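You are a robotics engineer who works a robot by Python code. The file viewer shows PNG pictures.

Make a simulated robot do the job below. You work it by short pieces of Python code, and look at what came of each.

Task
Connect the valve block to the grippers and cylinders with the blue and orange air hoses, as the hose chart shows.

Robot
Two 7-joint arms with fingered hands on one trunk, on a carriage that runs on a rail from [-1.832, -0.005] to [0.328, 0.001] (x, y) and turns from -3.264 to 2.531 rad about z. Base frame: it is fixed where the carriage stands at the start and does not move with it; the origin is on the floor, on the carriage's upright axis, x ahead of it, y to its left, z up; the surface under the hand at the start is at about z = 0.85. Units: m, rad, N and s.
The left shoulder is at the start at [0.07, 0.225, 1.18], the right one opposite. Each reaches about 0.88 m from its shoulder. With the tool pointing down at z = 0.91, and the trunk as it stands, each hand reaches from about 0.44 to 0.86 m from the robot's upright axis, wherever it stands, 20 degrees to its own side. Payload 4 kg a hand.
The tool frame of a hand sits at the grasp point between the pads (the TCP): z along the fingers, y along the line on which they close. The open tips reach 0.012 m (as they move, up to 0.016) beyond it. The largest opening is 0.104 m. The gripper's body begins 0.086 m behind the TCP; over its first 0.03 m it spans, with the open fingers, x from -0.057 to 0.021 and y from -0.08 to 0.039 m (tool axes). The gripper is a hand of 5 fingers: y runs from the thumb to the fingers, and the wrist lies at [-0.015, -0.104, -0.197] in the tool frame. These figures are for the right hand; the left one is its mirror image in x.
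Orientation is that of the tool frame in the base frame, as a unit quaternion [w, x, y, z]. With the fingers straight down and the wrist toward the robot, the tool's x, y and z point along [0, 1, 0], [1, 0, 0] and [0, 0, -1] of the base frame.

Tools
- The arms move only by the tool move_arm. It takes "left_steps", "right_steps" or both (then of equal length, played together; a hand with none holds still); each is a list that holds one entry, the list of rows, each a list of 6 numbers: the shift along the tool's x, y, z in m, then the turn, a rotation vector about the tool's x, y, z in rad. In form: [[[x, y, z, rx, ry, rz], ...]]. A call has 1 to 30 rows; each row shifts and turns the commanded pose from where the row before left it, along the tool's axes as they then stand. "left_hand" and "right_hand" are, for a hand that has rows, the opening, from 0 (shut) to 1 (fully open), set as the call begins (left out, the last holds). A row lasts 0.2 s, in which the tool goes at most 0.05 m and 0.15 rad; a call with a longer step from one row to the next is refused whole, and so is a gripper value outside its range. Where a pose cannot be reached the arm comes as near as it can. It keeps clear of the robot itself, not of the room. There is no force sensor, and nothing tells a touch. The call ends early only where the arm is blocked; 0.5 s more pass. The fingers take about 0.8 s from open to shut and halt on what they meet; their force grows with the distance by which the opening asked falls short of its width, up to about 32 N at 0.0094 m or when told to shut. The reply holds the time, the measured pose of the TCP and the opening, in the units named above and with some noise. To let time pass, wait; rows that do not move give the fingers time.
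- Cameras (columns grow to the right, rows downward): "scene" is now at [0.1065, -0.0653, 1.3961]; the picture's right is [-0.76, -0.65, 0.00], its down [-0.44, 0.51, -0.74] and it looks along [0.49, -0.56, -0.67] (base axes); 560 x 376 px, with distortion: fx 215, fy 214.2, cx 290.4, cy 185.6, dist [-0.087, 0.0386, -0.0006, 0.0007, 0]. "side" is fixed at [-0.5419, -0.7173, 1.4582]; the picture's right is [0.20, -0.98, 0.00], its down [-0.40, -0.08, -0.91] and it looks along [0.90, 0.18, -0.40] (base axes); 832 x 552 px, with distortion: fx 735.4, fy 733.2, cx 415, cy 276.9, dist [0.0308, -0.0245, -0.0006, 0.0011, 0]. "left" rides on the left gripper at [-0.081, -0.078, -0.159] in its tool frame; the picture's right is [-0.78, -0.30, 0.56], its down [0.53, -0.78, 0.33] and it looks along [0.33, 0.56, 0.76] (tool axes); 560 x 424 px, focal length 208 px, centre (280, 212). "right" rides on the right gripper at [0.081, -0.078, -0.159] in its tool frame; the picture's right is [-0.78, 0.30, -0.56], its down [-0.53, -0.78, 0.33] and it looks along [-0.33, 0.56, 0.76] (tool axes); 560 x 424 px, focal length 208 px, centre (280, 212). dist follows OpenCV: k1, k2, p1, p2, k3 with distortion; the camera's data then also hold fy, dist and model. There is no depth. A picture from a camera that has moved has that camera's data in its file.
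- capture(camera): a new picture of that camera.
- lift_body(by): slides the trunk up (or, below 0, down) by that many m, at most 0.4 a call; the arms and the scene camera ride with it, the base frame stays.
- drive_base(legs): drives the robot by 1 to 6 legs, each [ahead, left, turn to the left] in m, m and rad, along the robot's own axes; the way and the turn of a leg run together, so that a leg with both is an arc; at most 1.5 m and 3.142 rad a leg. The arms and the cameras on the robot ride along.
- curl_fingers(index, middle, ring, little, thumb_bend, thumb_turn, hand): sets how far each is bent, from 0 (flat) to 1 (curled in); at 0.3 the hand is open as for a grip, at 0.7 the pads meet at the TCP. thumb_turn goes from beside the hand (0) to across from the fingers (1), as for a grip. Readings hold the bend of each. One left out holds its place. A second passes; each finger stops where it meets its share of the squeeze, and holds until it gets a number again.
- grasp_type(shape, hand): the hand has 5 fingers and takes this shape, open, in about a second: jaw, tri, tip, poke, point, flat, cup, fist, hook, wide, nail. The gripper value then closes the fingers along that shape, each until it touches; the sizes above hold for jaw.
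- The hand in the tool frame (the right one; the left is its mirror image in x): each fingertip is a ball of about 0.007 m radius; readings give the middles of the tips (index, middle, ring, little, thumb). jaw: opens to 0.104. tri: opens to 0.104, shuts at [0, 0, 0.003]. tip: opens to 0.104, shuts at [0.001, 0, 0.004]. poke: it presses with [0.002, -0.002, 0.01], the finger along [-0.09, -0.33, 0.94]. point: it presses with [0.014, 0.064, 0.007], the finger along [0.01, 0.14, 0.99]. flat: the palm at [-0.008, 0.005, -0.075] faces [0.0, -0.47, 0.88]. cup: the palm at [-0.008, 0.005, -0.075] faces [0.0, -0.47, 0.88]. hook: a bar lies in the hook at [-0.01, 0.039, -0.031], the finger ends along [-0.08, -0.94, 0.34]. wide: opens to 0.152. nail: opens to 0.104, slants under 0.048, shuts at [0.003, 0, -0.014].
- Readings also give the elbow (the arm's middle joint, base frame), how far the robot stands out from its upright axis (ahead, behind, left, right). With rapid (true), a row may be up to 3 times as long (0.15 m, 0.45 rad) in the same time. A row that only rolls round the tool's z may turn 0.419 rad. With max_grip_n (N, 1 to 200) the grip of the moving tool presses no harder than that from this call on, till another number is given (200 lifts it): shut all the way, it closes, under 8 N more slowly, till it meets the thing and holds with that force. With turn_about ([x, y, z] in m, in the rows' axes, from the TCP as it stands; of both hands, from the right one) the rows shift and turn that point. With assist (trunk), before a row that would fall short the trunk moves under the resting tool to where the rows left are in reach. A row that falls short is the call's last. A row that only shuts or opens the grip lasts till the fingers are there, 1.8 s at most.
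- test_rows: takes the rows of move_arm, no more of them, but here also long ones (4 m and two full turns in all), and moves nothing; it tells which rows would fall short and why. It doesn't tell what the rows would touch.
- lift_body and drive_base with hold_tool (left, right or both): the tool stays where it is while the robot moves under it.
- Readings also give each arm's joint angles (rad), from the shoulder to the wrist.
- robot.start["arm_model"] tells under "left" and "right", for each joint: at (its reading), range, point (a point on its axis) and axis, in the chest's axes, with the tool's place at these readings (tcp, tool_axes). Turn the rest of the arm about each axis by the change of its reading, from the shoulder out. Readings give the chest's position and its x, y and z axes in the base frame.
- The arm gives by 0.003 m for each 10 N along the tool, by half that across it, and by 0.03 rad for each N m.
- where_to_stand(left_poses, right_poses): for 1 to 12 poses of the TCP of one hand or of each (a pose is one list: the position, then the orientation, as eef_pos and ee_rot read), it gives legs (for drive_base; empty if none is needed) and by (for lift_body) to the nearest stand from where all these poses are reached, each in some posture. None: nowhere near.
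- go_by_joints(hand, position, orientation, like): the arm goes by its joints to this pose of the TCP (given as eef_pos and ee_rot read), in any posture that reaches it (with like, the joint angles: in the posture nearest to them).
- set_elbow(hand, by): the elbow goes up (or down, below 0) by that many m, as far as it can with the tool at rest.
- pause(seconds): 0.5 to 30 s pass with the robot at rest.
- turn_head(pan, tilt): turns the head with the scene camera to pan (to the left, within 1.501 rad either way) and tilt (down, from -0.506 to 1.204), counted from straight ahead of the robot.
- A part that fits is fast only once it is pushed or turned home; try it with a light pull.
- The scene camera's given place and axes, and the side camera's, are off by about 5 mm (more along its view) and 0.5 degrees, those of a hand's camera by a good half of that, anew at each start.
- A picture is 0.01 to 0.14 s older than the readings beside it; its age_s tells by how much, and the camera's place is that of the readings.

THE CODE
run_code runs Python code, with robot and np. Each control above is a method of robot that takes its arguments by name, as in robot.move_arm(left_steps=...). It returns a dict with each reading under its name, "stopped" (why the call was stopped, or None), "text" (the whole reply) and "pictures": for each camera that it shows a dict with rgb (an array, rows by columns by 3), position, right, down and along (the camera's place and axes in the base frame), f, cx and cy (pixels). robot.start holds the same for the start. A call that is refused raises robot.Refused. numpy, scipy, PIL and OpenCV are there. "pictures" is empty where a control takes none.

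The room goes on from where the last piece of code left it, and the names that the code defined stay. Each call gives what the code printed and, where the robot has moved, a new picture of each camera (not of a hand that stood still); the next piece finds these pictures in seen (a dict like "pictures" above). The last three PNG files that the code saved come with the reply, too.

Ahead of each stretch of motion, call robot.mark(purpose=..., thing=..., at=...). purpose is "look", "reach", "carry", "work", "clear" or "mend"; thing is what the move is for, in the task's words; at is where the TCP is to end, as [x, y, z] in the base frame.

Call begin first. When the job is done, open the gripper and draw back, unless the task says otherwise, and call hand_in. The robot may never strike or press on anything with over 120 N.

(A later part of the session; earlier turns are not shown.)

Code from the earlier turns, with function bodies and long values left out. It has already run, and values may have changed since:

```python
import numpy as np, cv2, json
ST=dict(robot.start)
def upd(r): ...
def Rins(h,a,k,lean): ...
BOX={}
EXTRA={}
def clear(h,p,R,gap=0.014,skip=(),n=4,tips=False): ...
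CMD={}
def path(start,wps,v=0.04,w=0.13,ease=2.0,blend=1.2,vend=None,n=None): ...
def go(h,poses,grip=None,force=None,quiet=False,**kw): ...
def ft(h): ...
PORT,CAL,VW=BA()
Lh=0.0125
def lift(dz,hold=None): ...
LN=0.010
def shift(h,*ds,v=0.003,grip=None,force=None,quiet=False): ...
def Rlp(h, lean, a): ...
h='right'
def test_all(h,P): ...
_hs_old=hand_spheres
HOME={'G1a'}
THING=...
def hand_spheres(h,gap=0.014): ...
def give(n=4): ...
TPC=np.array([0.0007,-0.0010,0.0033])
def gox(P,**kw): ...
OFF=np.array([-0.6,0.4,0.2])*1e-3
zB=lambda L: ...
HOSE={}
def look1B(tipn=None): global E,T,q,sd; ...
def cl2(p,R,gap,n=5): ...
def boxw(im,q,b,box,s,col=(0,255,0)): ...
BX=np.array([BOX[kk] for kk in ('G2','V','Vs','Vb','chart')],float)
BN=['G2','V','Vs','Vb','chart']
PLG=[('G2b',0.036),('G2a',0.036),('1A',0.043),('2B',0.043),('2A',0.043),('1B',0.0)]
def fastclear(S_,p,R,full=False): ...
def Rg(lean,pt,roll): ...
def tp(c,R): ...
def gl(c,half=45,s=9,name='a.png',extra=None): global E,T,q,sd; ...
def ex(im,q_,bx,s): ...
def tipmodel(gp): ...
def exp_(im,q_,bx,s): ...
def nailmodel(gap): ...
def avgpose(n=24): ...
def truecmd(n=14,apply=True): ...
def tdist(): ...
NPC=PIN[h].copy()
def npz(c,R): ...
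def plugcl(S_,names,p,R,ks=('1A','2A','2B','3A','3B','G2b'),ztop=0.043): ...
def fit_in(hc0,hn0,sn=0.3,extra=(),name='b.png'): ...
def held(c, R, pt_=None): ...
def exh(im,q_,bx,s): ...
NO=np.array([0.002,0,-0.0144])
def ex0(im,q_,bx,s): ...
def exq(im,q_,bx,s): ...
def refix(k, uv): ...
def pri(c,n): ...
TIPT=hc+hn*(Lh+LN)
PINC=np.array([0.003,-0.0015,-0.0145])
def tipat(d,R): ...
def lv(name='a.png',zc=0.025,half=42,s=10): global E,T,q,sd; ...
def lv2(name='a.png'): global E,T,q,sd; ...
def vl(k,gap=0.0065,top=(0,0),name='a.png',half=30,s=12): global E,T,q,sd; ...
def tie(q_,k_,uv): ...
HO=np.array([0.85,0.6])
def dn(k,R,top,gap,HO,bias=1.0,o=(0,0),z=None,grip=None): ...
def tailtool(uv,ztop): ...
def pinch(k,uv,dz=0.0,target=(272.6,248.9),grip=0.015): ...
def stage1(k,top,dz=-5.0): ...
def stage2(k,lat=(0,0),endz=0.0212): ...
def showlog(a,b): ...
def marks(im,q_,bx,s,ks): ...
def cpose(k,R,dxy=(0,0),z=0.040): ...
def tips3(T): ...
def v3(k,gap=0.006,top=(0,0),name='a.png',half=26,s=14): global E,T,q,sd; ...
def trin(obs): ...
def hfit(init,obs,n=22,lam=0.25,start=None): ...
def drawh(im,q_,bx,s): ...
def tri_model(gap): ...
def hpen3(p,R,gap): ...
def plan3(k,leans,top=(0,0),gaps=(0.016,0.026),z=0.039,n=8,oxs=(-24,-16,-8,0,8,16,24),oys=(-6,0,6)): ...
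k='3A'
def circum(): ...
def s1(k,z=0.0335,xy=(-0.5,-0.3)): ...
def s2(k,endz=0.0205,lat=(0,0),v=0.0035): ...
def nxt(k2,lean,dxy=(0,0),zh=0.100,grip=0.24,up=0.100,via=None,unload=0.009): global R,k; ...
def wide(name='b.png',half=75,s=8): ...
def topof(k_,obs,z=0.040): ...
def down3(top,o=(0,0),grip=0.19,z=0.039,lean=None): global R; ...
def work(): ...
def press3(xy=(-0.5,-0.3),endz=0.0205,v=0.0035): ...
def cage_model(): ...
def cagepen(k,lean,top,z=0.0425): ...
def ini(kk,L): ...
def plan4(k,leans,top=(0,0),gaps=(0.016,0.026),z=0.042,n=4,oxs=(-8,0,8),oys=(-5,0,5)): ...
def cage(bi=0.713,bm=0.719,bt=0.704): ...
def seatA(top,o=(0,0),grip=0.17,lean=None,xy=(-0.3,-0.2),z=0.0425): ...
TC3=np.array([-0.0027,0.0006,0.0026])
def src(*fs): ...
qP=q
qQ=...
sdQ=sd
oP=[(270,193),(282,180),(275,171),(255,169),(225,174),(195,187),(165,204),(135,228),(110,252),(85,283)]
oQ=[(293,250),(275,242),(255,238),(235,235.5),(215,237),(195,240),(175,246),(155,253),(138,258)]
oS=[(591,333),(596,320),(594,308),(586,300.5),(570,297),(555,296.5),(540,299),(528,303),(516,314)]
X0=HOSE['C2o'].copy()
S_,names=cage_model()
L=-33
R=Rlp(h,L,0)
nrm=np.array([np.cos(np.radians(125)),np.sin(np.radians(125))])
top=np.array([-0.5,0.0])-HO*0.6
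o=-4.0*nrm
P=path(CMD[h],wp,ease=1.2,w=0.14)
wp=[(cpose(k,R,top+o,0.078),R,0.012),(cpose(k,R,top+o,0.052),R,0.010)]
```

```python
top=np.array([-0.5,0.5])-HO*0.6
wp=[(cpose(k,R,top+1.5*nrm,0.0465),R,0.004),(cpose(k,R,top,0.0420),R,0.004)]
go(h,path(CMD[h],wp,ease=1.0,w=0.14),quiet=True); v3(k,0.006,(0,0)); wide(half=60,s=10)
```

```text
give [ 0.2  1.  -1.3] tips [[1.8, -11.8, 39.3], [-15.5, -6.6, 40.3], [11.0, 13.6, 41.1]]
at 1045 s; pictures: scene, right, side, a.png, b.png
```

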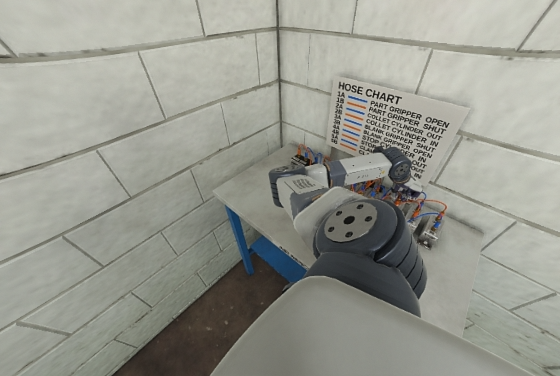

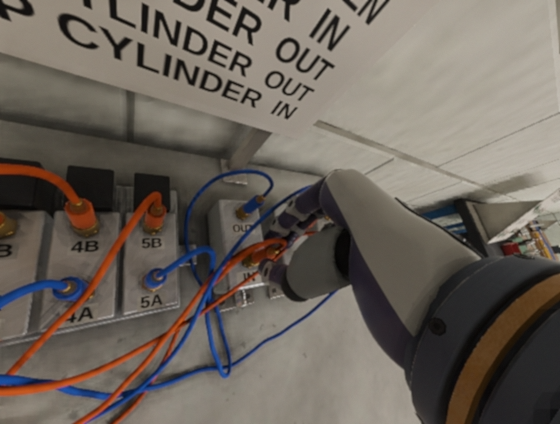

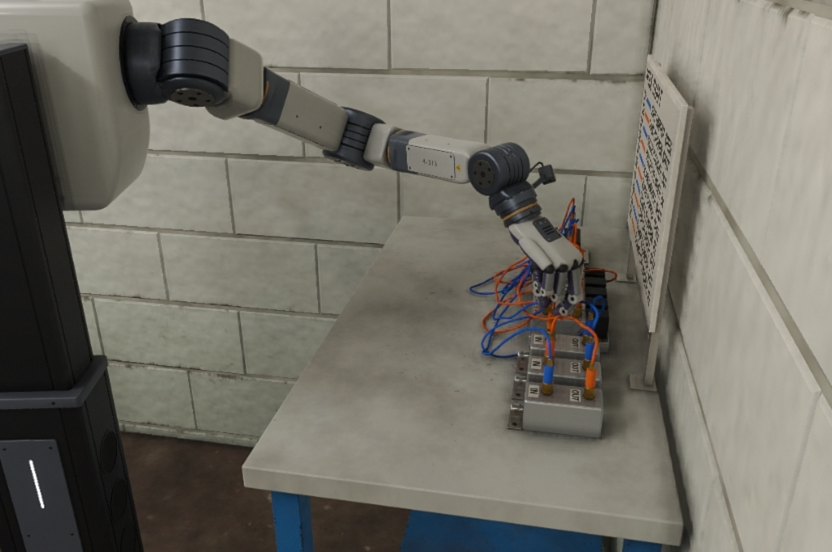

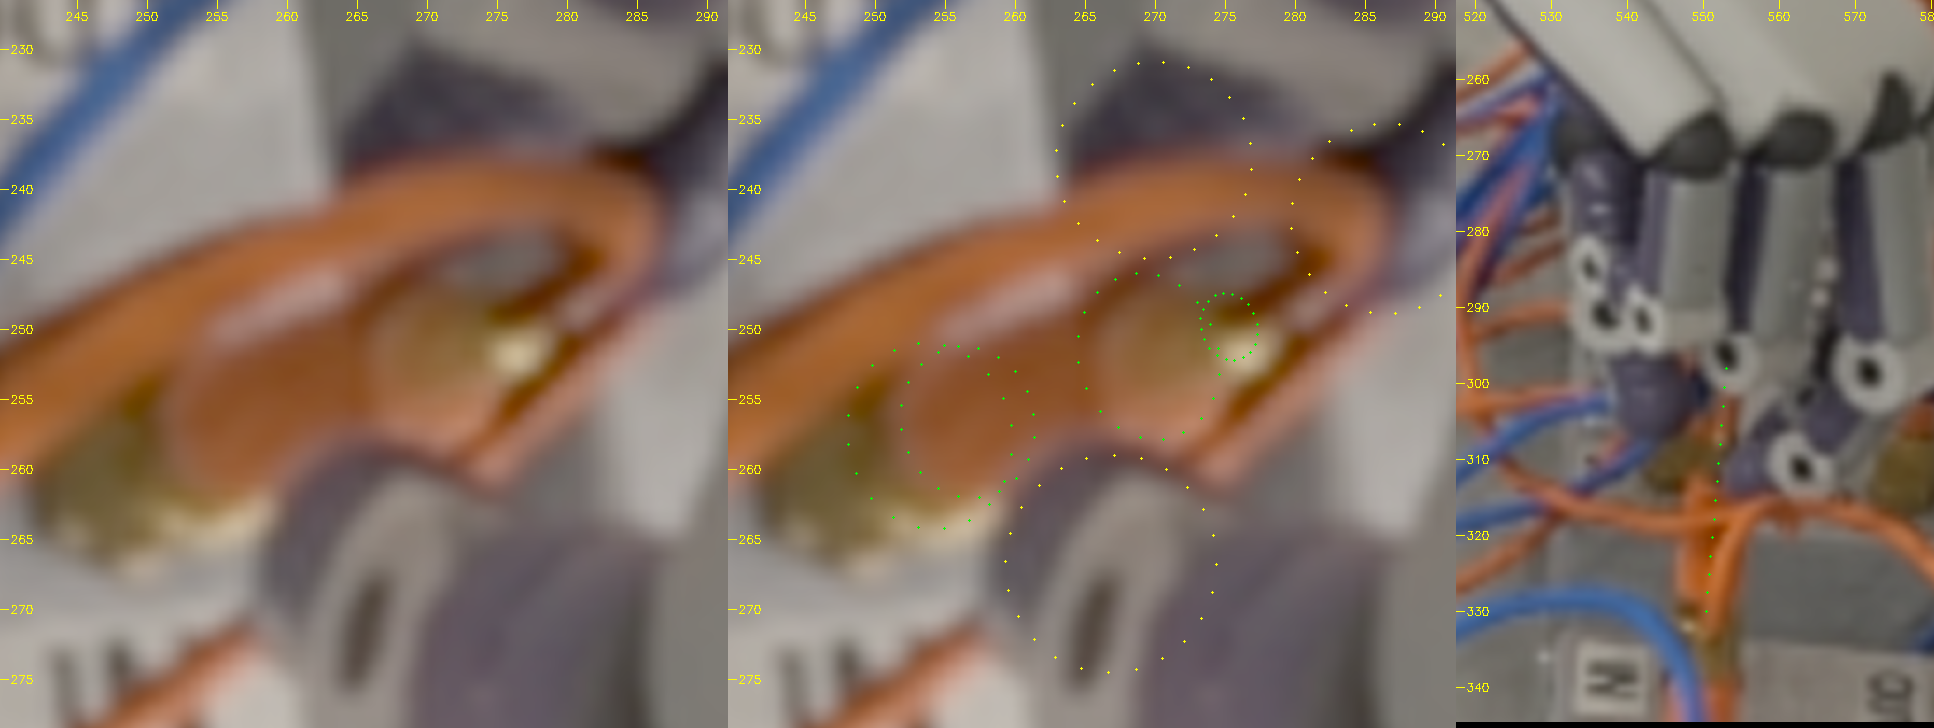

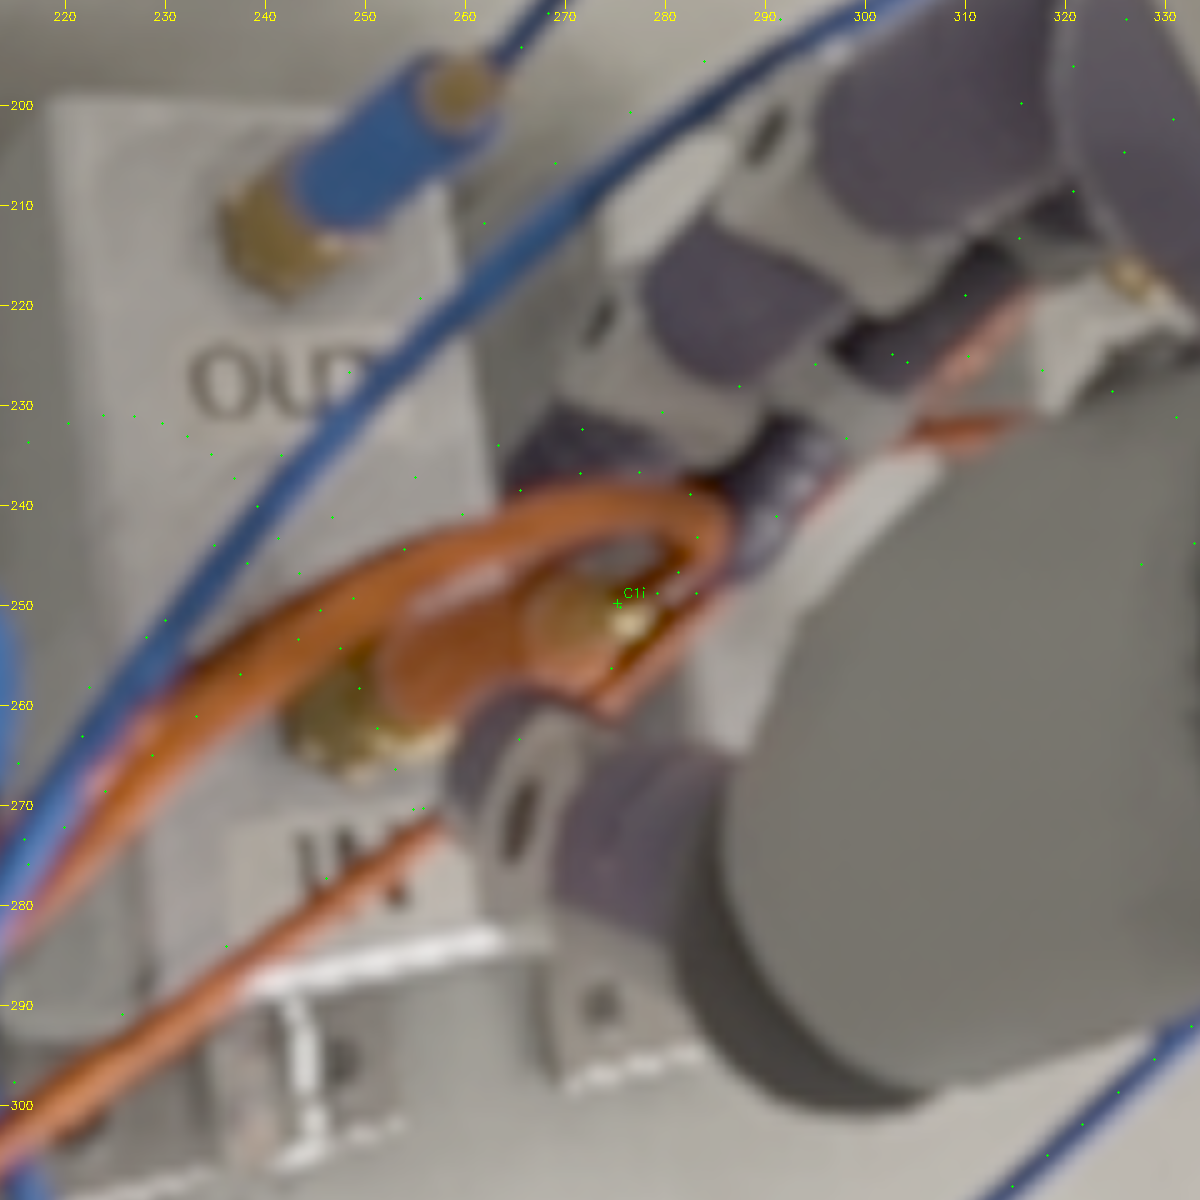

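```python
work(); c=cage()
f=np.array(ST[h+'_fingertips'])[0,:2]*1e3
if np.linalg.norm(f-c)>10.5: print('cage wide'); v3(k,0.006,(0,0))
else:
    xy=(-0.3,-0.3); s1(k,z=0.0340,xy=xy); v3(k,0.006,(0,0)); c=circum(); e=R[:2,:2]@(c-TC3[:2]*1e3)+give(0)[0][:2]*0.5+np.array(xy)+HO*0.5; print(' cage off axis',e.round(1))
```

```text
tips idx [5.8 5.3 3.2] mid [-10.9   3.9   2.4] thumb [-0.5 -7.1  2.6] bend [0.71, 0.71, 0.95, 0.96, 0.7, 1.0]
 cage centre [-2.3  1.6] R 8.9 z [3.2 2.4 2.6]
 tips idx [4.8 6.1 4.3] mid [-12.4   1.6   2.9] thumb [-0.9 -7.6  6.2] bend [0.7, 0.71, 0.95, 0.96, 0.7, 1.0]
 cage centre [-3.2  1.4] R 9.3 z [4.3 2.9 6.2]
 tips z 38.6  ~15 N
 give [-0.6 -0.3  4.6] tips [[2.7, -9.2, 36.9], [-9.3, 4.0, 38.3], [5.4, 5.4, 35.0]]
 cage centre [-3.2  1.4] R 9.3 z [4.3 2.9 6.2]
 cage off axis [-1.  -0.6]
at 1048 s; pictures: scene, right, side, a.png
```

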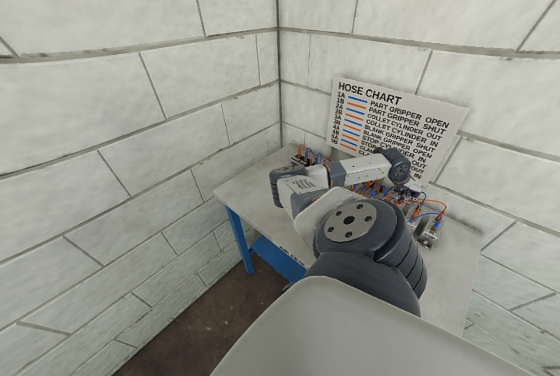

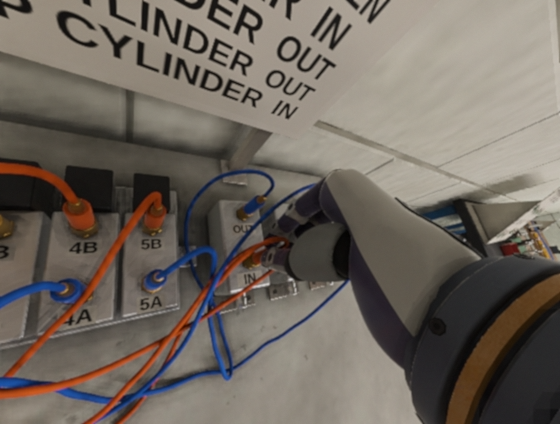

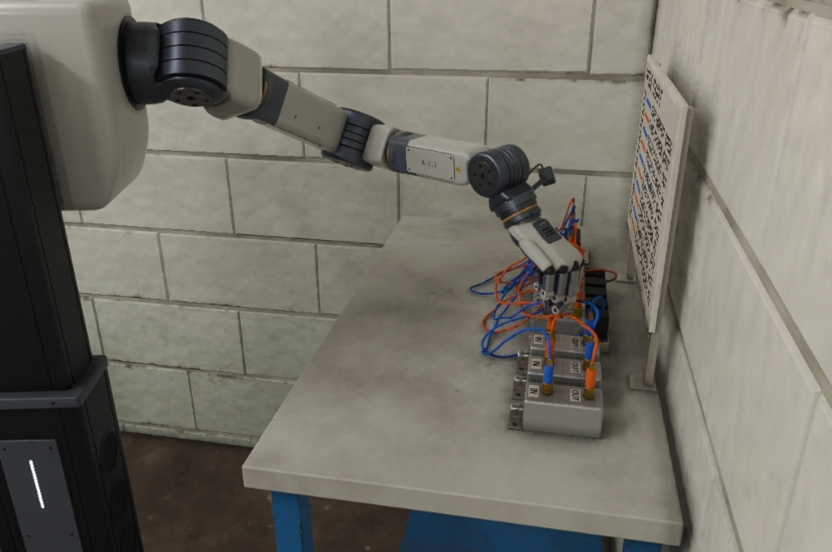

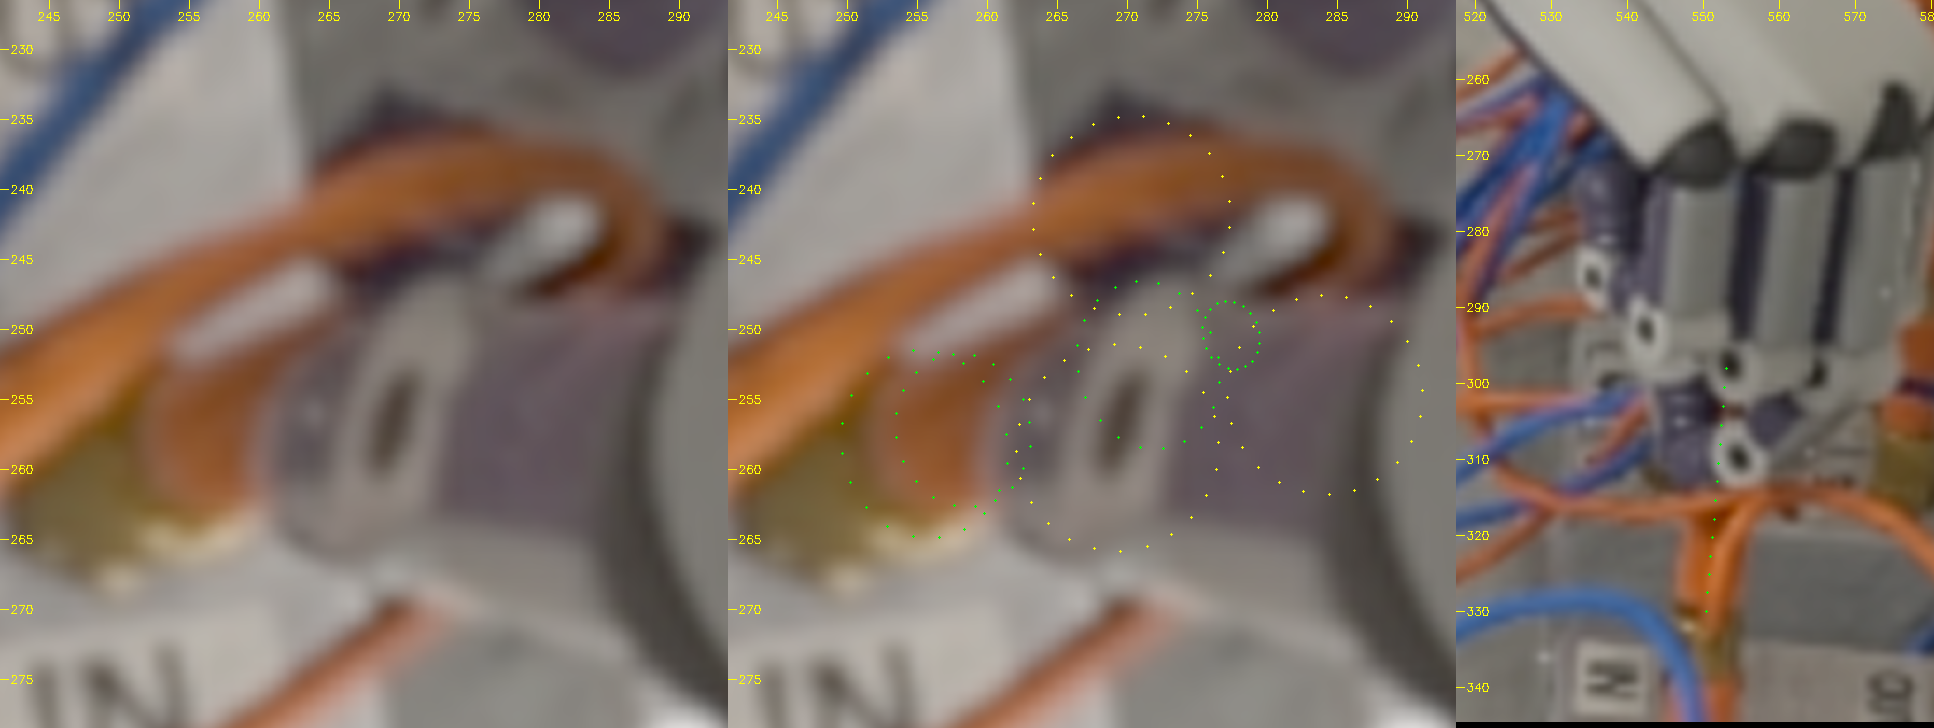

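```python
g=s2(k,lat=(0.7,0.7),v=0.004,endz=0.0205); v3(k,0.0,(0,0))
```

```text
tips idx [8.5 4.6 1.8] mid [-9.   2.9  0.8] thumb [ 1.7 -7.4  3.3] bend [0.71, 0.72, 0.95, 0.96, 0.7, 1.0]
 cage centre [-0.   1.5] R 9.1 z [1.8 0.8 3.3]
 tips z 31.5  ~37 N
 give [-1.5  0.7 11. ] tips [[6.9, -8.7, 32.3], [-6.9, 2.3, 33.3], [7.7, 5.1, 30.8]]
at 1049 s; pictures: scene, right, side, a.png
```

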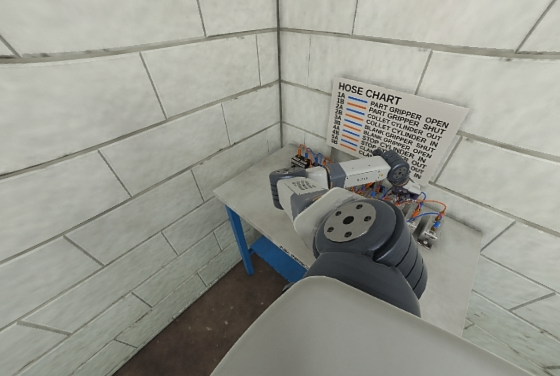

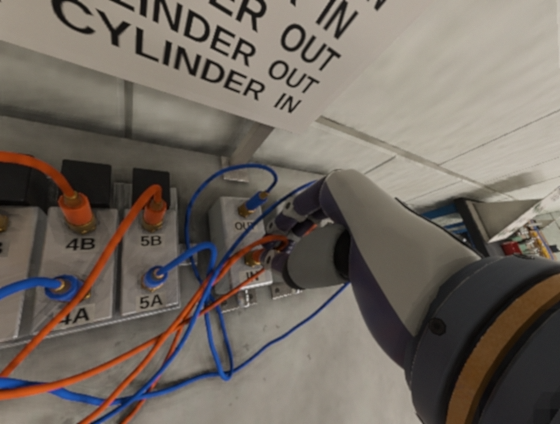

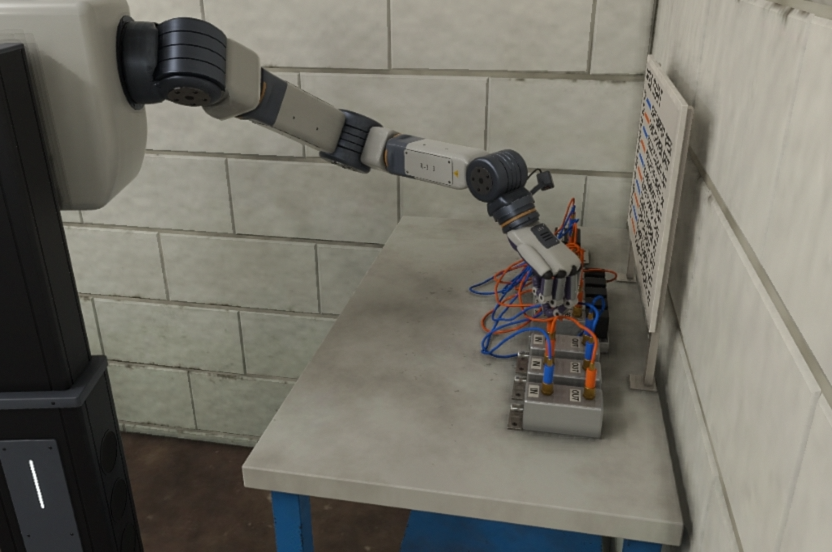

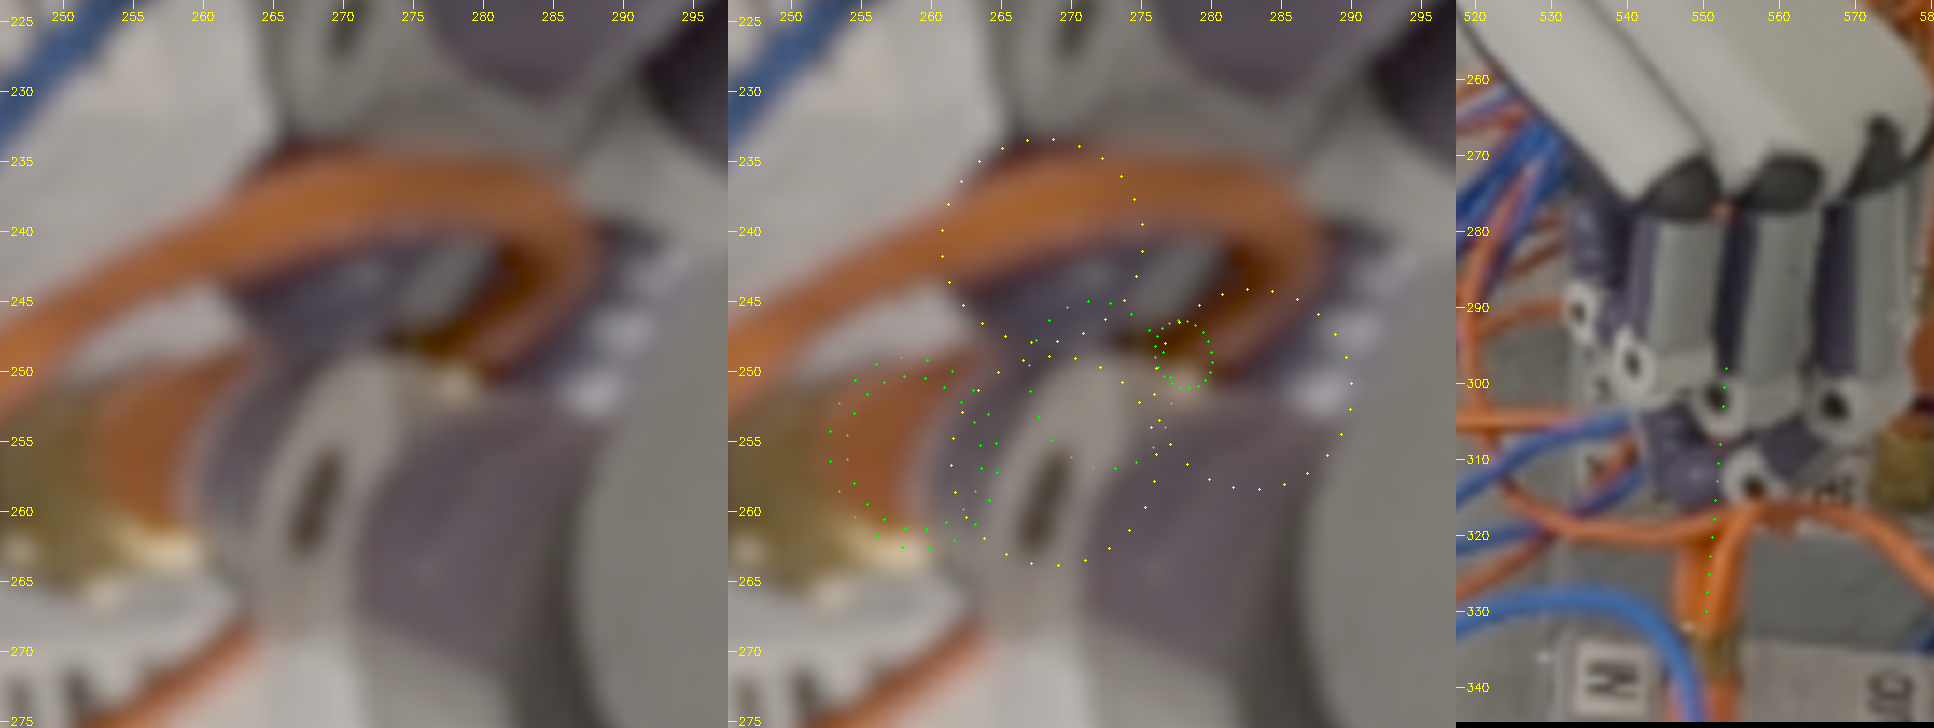

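```python
HOME.add('C1i')
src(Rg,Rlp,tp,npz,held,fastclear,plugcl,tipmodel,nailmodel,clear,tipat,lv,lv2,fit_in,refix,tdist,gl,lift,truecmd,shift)
print(NPC,NO,OFF)
```

```text
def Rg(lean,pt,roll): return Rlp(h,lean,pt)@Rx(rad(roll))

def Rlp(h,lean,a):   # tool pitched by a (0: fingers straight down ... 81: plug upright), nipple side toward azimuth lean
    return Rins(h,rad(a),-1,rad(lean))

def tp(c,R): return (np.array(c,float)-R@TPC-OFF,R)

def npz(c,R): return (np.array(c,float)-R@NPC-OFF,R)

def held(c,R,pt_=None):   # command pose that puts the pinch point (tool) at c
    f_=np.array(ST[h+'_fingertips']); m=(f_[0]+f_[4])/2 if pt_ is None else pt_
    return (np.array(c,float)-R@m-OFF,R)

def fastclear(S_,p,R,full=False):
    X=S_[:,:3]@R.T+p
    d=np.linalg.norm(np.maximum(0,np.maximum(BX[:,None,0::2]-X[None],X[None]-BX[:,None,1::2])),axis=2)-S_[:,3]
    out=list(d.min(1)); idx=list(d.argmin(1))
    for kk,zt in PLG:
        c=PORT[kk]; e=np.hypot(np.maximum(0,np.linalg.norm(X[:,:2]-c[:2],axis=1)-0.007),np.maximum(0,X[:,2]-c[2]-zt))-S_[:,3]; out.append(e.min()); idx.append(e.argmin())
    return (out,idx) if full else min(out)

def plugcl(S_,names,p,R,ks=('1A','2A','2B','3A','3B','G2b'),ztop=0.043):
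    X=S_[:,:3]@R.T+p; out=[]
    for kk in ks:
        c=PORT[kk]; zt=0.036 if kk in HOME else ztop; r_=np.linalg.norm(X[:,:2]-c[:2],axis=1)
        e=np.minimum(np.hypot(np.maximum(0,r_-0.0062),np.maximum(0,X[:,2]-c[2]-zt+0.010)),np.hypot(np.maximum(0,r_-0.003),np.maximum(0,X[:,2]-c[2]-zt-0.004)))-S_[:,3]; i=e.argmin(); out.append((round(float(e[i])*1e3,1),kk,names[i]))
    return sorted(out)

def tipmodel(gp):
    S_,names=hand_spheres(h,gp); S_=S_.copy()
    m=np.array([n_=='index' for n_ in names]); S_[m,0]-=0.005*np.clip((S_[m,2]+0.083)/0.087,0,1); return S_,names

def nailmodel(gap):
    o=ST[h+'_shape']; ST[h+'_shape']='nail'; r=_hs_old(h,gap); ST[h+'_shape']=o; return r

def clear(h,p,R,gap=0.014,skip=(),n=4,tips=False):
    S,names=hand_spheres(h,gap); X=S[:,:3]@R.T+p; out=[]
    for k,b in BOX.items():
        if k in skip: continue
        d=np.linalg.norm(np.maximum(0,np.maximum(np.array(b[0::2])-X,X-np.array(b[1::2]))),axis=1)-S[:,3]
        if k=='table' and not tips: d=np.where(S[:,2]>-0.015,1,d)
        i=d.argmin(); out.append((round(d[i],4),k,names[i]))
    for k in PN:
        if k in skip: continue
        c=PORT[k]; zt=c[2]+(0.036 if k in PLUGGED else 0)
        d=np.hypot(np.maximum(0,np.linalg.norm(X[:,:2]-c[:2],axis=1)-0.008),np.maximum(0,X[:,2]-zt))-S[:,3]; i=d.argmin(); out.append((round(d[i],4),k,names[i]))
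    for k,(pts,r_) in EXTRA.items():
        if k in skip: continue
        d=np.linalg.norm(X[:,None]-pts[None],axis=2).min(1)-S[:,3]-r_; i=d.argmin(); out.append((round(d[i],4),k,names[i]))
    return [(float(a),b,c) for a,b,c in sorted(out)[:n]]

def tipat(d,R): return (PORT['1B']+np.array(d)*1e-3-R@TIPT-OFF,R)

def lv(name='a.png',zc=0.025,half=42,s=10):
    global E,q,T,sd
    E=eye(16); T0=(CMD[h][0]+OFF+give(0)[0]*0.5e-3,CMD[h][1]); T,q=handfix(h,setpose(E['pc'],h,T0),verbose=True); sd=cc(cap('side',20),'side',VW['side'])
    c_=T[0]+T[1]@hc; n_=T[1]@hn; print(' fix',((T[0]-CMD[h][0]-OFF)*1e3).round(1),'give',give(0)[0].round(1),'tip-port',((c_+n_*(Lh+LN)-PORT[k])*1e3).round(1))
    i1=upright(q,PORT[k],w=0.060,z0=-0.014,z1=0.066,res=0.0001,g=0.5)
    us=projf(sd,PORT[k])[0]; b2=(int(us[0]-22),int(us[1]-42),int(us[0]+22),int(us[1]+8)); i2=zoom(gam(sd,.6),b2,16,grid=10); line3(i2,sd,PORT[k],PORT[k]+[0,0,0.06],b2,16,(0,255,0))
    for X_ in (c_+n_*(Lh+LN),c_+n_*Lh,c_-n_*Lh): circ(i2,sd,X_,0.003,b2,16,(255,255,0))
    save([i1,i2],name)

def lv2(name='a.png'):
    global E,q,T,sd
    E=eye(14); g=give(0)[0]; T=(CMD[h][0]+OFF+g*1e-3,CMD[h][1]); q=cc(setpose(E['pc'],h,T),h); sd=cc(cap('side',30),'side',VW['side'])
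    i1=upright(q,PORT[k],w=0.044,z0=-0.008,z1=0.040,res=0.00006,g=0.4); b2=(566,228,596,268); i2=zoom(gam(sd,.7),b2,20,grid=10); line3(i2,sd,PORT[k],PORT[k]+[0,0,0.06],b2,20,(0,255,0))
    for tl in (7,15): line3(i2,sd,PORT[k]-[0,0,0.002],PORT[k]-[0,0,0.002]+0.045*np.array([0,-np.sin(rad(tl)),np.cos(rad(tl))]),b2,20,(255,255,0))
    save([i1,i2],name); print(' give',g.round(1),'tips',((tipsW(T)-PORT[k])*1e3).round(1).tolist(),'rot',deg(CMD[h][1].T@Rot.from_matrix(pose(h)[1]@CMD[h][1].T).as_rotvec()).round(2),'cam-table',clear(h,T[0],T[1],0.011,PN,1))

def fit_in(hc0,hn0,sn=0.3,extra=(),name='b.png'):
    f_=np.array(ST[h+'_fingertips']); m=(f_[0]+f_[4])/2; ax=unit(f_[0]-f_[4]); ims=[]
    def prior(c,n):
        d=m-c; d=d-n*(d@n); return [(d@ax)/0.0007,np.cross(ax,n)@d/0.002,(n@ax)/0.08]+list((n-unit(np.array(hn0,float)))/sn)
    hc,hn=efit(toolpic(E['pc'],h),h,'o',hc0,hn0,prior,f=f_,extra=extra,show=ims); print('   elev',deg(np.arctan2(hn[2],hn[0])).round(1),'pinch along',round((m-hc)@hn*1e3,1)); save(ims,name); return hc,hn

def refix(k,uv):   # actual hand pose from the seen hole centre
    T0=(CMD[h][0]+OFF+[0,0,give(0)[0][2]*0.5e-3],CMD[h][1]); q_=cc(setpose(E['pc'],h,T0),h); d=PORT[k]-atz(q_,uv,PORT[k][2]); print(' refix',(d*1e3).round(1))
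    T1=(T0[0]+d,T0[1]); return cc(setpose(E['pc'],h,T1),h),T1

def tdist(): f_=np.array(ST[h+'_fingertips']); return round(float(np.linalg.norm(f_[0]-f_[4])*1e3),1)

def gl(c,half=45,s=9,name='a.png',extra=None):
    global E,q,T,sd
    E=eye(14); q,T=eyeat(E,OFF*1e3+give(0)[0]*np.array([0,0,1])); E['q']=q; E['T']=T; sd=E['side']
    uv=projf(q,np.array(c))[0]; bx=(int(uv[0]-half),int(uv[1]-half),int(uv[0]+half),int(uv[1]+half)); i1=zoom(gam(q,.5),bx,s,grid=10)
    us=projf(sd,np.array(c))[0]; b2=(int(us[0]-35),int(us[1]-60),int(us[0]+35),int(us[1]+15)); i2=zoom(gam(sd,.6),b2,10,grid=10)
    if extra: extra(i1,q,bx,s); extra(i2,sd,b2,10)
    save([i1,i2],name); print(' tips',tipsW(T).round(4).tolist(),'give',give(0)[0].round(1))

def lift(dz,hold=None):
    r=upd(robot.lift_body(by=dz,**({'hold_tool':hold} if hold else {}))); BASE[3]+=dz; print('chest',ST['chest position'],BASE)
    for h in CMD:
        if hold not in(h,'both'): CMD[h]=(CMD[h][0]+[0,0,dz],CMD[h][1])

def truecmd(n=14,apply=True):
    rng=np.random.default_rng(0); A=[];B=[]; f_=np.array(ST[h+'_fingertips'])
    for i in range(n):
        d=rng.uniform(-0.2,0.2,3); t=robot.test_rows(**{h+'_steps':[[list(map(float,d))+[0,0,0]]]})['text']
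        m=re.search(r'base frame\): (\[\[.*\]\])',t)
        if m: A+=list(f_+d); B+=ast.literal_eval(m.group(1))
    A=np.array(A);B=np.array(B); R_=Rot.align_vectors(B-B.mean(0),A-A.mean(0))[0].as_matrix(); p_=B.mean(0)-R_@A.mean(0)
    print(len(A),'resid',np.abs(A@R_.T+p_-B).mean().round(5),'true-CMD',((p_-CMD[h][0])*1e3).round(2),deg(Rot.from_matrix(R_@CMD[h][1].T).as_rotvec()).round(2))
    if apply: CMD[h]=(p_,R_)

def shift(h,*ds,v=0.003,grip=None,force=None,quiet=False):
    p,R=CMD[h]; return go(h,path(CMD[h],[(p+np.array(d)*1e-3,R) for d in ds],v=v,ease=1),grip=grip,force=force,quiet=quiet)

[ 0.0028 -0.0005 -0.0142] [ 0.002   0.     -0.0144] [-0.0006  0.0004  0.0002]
at 1049 s; pictures: none, as the robot has not moved
```

```python
import types
G=globals()
print([n for n,v in G.items() if isinstance(v,types.FunctionType)])
print([n for n,v in G.items() if isinstance(v,dict) and 'rgb' in v])
print([n for n,v in G.items() if n.isupper()])
```

```text
['up', 'K', 'D', 'Rc', 'ray', 'onz', 'proj', 'tri', 'cap', 'rect', 'projf', 'zoom', 'sb', 'sa', 'ob', 'rotm', 'fk', 'Rx', 'Ry', 'Rz', 'unit', 'ik_all', 'tochest', 'nip_tool', 'R_ins', 'R_pick', 'margin', 'upd', 'Rr', 'qR', 'Rq', 'least_squares', 'hole', 'fromzoom', 'add', 'corr', 'ports_from', 'BA', 'cc', 'pose', 'fkw', 'intool', 'fh', 'fr', 'base', 'show_ik', 'nt', 'Rins', 'Rpick', 'okm', 'leans', 'fl', 'f1', 'fs1', 'wire', 'chain', 'hand_spheres', 'clear', 'ang', 'path', 'rows_of', 'check', 'go', 'Rg', 'setpose', 'chroma', 'frame', 'hull', 'sdist', 'parts', 'fitplug', 'view', 'save', 'fkn', 'slerp', 'turn', 'snap', 'hole2', 'addview', 'world_spheres', 'pinch_prior', 'Rgrip', 'ft', 'inhand', 'wireim', 'dirv', 'crop', 'gam', 'portpolys', 'v2', 'plugpolys', 'fitpts', 'align_R', 'pose_tip', 'look', 'upright', 'rot_about',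 'oks', 'resync', 'lift', 'locate', 'grasp_pose', 'pnp', 'tri_spheres', 'drawS', 'pinchpt', 'Ti', 'brass', 'portfit', 'handfix', 'heldfit', 'aim', 'peek', 'meas', 'npick', 'insR', 'plan_carry', 'toolpic', 'linch', 'outline', 'edges', 'thumbpoly', 'efit', 'midy', 'cmd_for', 'aim2', 'plan_leave', 'leave', 'wfit', 'shift', 'flatpri', 'pinch_lift', 'Rlp', 'over', 'dense', 'curve3', 'tip_on_plane', 'from_pts', 'enter', 'press', 'plugpts', 'descend', 'valve_carry', 'hoverlook', 'to_pick', 'look_pick', 'zoff', 'rake', 'seat', 'gapm', 'gapim', 'regrip_pose', 'seat2', 'follow', 'cyl_via', 'test_all', 'elb', 'cappose', 'sideshift', 'minimize', 'splprep', 'splev', 'sim', 'tip_pose', 'enter2', 'predict', 'elbow_min', 'back_path', 'nv', 'edge_d', 'carry_via', 'offs', 'rep', 'back2', 'look3', 'edge', 'elb_edge', 'lookpose', 'vis', 'trial', 'ray_x', 'inspect_here', 'gapbig', 'sheet', 'nearest', 'load', 'gpic', 'hist', 'front', 'hist2', 'cmaps', 'carve', 'topmap', 'rayof', 'dens', 'sp', 'hp', '_hs_old', 'hoseclear', 'psi_now', 'hv', 'tipsW', 'circ', 'line3', 'gapmeas', 'latprof', 'leanfit', 'uof', 'step', 'gpose', 'arrive', 'topz', 'push', 'show', 'tug', 'stepR', 'tri_model', '_hs_tip', 'eye', 'plugwire', 'portview', 'hp2', 'hp3', 'pr3', 'vpose', 'vlook', 'eyeat', 'tft', 'give', 'vshow', 'vstep', 'atz', 'spose', 'tipwire', 'release_to', 'hlook', 'down_to', 'pinch_push', 'swing', 'gox', 'rays', 'resamp', 'match3', 'zA', 'zB', 'planview', 'hpen', 'plan_down', 'tri2', 'wire2', 'look1B', 'cl2', 'boxw', 'DE', 'fastclear', 'tp', 'gl', 'ex', 'tipmodel', 'ev', 'exp_', 'nailmodel', 'avgpose', 'truecmd', 'tdist', 'npz', 'plugcl', 'fit_in', 'held', 'exh', 'ex0', 'pri', 'exq', 'refix', 'tipat', 'lv', 'lv2', 'vl', 'tie', 'dn', 'tailtool', 'pinch', 'stage1', 'stage2', 'showlog', 'marks', 'cpose', 'tips3',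 'v3', 'trin', 'hfit', 'drawh', 'hpen3', 'plan3', 'cage', 'circum', 's1', 's2', 'nxt', 'wide', 'topof', 'down3', 'work', 'press3', 'src', 'cage_model', 'cagepen', 'ini', 'plan4', 'seatA']
['sc', 'sd', 'q', 'psd', 'psd3', 'pl', 'pr4', 'ph', 'psd0', 'raw5', 'raw4', 'raw6', 'raw3', 'side_raw', 'q2', 'pic', 'q0', 'q1', 'rawH', 'rawL', 'ql', 'sdA', 'scA', 'sdF', 'scF', 'Sc', 'qa', 'qq', 'qB', 'pcA', 'qA', 'sd1', 'q3', 'q4', 'q5', 'q6', 'qb', 'qt', 'sdd', 'sc_', 'qP', 'q_', 'qC', 'qD', 'qE', 'qF', 'qG', 'qH', 'qI', 'qJ', 'qK', 'qL', 'qM', 'qN', 'qO', 'qQ', 'sdQ']
['P', 'K', 'D', 'P0', 'V0', 'AM', 'SG', 'Z0', 'LIM', 'R_', 'L', 'ST', 'LOG', 'V1', 'V', 'S', 'R', 'OBS', 'PN', 'CAMS', 'BA', 'PORT', 'CAL', 'VW', 'C1', 'V2', 'C2', 'X', 'A', 'NEAR', 'FAR', 'C0', 'ZT', 'BOX', 'PLUGGED', 'EXTRA', 'GP', 'CMD', 'V3', 'MOUNT', 'DIM', 'TH', 'R1', 'R2', 'BASE', 'R0', 'A2', 'S1', 'HC', 'HN', 'A3', 'S0', 'LN', 'T', 'A4', 'GT', 'TIP', 'X0', 'F', 'T2', 'PIN', 'T1', 'T0', 'AZ', 'OBS0', 'PORT0', 'CAL0', 'VW0', 'P2', 'C2_', 'W2', 'B', 'G', 'W', 'P1', 'W3', 'IDX', 'B2', 'E', 'Q', 'OFF', 'T5', 'G0', 'G1', 'G2', 'G3', 'N', 'Q0', 'X_', 'TIPI', 'A_', 'B_', 'LOOP', 'REM', 'S2', 'SA', 'W_', 'PP', 'CAMT', 'VP', 'LP', 'VIEWS', 'M', 'VV', 'VL', 'SHAPE', 'HOSE', 'TIPC', 'G_', 'D0', 'H_', 'HOME', 'THING', 'W1', 'SG2', 'SV1', 'TRIC', 'TPC', 'EH', 'TOPS', 'P_', 'CUR', 'DE', 'BX', 'BN', 'PLG', 'S_', 'PL', 'SN', 'NN', 'NPC', 'T_', 'SC', 'NC', 'NO', 'N2', 'TIPT', 'PINC', 'H1', 'S3', 'N3', 'HO', 'JT', 'KS', 'TC3', 'TR', 'P4', 'L_']
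at 1049 s; pictures: none, as the robot has not moved
```

```python
for kk,b in BOX.items(): print(kk,np.round(b,4).tolist())
print(BN); print(BX.round(4)); print(PLG); print({kk:np.round(v,4).tolist() for kk,v in PORT.items()})
print(list(EXTRA)); print('TPC',TPC,'TIPT',TIPT,'PINC',PINC,'Lh',Lh,'LN',LN)
for gp in (0.02,0.0115):
    S_,names=nailmodel(gp)
    for n_ in sorted(set(names)): print(gp,n_,(S_[np.array(names)==n_][::2]*1e3).round(0).astype(int).tolist())
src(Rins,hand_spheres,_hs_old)
```

```text
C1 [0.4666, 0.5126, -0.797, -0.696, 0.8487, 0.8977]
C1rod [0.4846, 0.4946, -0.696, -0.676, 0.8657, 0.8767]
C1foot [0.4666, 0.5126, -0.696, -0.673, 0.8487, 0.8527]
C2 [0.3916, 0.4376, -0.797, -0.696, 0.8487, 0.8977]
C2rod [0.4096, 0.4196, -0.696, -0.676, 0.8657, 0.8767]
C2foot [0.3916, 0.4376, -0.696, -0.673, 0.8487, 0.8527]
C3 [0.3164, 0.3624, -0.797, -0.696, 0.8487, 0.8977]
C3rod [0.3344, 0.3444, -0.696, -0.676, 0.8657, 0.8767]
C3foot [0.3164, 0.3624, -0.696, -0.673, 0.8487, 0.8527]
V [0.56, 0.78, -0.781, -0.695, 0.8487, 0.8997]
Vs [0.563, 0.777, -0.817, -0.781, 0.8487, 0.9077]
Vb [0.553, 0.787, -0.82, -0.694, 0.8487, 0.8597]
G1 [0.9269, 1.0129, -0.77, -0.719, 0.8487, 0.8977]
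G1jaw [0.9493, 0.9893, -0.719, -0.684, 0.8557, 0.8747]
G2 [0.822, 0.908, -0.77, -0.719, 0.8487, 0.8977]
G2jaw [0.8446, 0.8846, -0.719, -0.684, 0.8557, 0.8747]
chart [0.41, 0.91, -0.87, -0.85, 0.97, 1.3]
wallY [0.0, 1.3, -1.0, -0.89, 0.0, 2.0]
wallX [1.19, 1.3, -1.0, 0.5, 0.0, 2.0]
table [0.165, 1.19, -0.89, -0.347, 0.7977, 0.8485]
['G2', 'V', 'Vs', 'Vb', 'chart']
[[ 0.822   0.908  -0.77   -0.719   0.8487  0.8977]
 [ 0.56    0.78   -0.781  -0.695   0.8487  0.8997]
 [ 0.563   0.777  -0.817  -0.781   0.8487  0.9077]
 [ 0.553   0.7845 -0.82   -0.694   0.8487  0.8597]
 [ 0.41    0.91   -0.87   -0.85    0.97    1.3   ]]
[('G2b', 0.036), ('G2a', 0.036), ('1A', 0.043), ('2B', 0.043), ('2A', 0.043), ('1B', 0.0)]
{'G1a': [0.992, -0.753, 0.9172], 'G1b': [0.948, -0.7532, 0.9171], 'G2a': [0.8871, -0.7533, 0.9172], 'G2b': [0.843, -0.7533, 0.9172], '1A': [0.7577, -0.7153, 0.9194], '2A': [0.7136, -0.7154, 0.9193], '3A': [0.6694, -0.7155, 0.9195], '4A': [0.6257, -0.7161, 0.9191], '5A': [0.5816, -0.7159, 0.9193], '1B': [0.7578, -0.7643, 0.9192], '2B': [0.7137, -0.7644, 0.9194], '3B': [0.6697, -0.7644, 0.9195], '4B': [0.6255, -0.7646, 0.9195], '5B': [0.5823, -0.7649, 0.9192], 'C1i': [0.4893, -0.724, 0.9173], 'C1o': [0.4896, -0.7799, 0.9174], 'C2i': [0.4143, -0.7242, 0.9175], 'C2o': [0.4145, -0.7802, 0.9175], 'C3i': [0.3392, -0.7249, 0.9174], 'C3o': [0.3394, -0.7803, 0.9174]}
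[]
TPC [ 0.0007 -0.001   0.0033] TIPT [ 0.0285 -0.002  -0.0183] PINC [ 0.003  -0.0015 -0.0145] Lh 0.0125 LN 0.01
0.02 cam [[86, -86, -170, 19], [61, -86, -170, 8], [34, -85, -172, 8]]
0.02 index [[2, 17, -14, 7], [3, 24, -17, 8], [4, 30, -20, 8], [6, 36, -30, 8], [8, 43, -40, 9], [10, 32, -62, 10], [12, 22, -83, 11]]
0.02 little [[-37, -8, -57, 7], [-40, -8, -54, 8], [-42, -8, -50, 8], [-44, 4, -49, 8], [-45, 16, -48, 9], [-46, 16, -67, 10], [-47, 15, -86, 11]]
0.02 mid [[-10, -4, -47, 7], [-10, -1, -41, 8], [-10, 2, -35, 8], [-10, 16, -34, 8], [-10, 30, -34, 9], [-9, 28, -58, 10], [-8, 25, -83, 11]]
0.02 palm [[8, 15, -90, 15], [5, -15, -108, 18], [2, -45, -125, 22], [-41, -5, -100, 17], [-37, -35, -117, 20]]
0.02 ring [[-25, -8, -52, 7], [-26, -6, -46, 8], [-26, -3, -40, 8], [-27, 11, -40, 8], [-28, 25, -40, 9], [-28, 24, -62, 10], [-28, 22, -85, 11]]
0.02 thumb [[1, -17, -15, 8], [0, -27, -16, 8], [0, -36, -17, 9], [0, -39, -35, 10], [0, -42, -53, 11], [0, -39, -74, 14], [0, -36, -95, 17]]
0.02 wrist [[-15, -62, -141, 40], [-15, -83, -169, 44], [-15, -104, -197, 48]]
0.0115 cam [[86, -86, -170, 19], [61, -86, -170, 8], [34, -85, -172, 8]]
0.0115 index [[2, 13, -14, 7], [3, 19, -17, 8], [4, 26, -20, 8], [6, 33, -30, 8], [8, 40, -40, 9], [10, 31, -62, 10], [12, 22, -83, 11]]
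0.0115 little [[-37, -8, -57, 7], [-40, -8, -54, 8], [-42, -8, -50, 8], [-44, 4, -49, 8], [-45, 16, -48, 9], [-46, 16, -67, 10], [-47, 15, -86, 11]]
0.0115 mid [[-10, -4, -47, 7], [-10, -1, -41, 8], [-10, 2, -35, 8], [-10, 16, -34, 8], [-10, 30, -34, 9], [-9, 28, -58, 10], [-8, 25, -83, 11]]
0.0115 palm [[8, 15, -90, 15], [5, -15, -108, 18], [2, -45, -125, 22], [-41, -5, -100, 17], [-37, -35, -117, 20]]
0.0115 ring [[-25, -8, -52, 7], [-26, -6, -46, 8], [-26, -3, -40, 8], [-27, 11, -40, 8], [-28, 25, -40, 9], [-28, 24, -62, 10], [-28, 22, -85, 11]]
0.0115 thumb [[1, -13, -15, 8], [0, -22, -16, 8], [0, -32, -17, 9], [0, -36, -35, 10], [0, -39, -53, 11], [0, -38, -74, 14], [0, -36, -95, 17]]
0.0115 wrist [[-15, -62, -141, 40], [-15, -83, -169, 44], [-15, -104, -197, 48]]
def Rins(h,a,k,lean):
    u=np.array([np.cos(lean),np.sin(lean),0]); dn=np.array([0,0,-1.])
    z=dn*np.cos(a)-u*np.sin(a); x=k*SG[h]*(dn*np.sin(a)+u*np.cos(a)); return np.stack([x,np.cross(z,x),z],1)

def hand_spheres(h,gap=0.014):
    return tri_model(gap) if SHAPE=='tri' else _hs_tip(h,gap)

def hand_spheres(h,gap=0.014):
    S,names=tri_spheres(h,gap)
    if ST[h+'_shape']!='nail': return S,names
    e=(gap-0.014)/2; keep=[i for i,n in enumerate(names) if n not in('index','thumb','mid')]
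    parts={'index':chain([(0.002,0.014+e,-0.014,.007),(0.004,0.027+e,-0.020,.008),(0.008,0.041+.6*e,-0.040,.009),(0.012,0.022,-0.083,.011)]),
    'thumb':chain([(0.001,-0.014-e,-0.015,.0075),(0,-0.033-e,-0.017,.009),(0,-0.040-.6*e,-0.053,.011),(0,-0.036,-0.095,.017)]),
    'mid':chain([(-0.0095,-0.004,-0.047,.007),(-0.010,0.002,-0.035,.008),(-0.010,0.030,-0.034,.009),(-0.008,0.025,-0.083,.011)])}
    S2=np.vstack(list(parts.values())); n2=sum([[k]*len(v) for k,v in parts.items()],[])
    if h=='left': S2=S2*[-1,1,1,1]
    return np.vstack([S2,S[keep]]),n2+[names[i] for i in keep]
at 1049 s; pictures: none, as the robot has not moved
```

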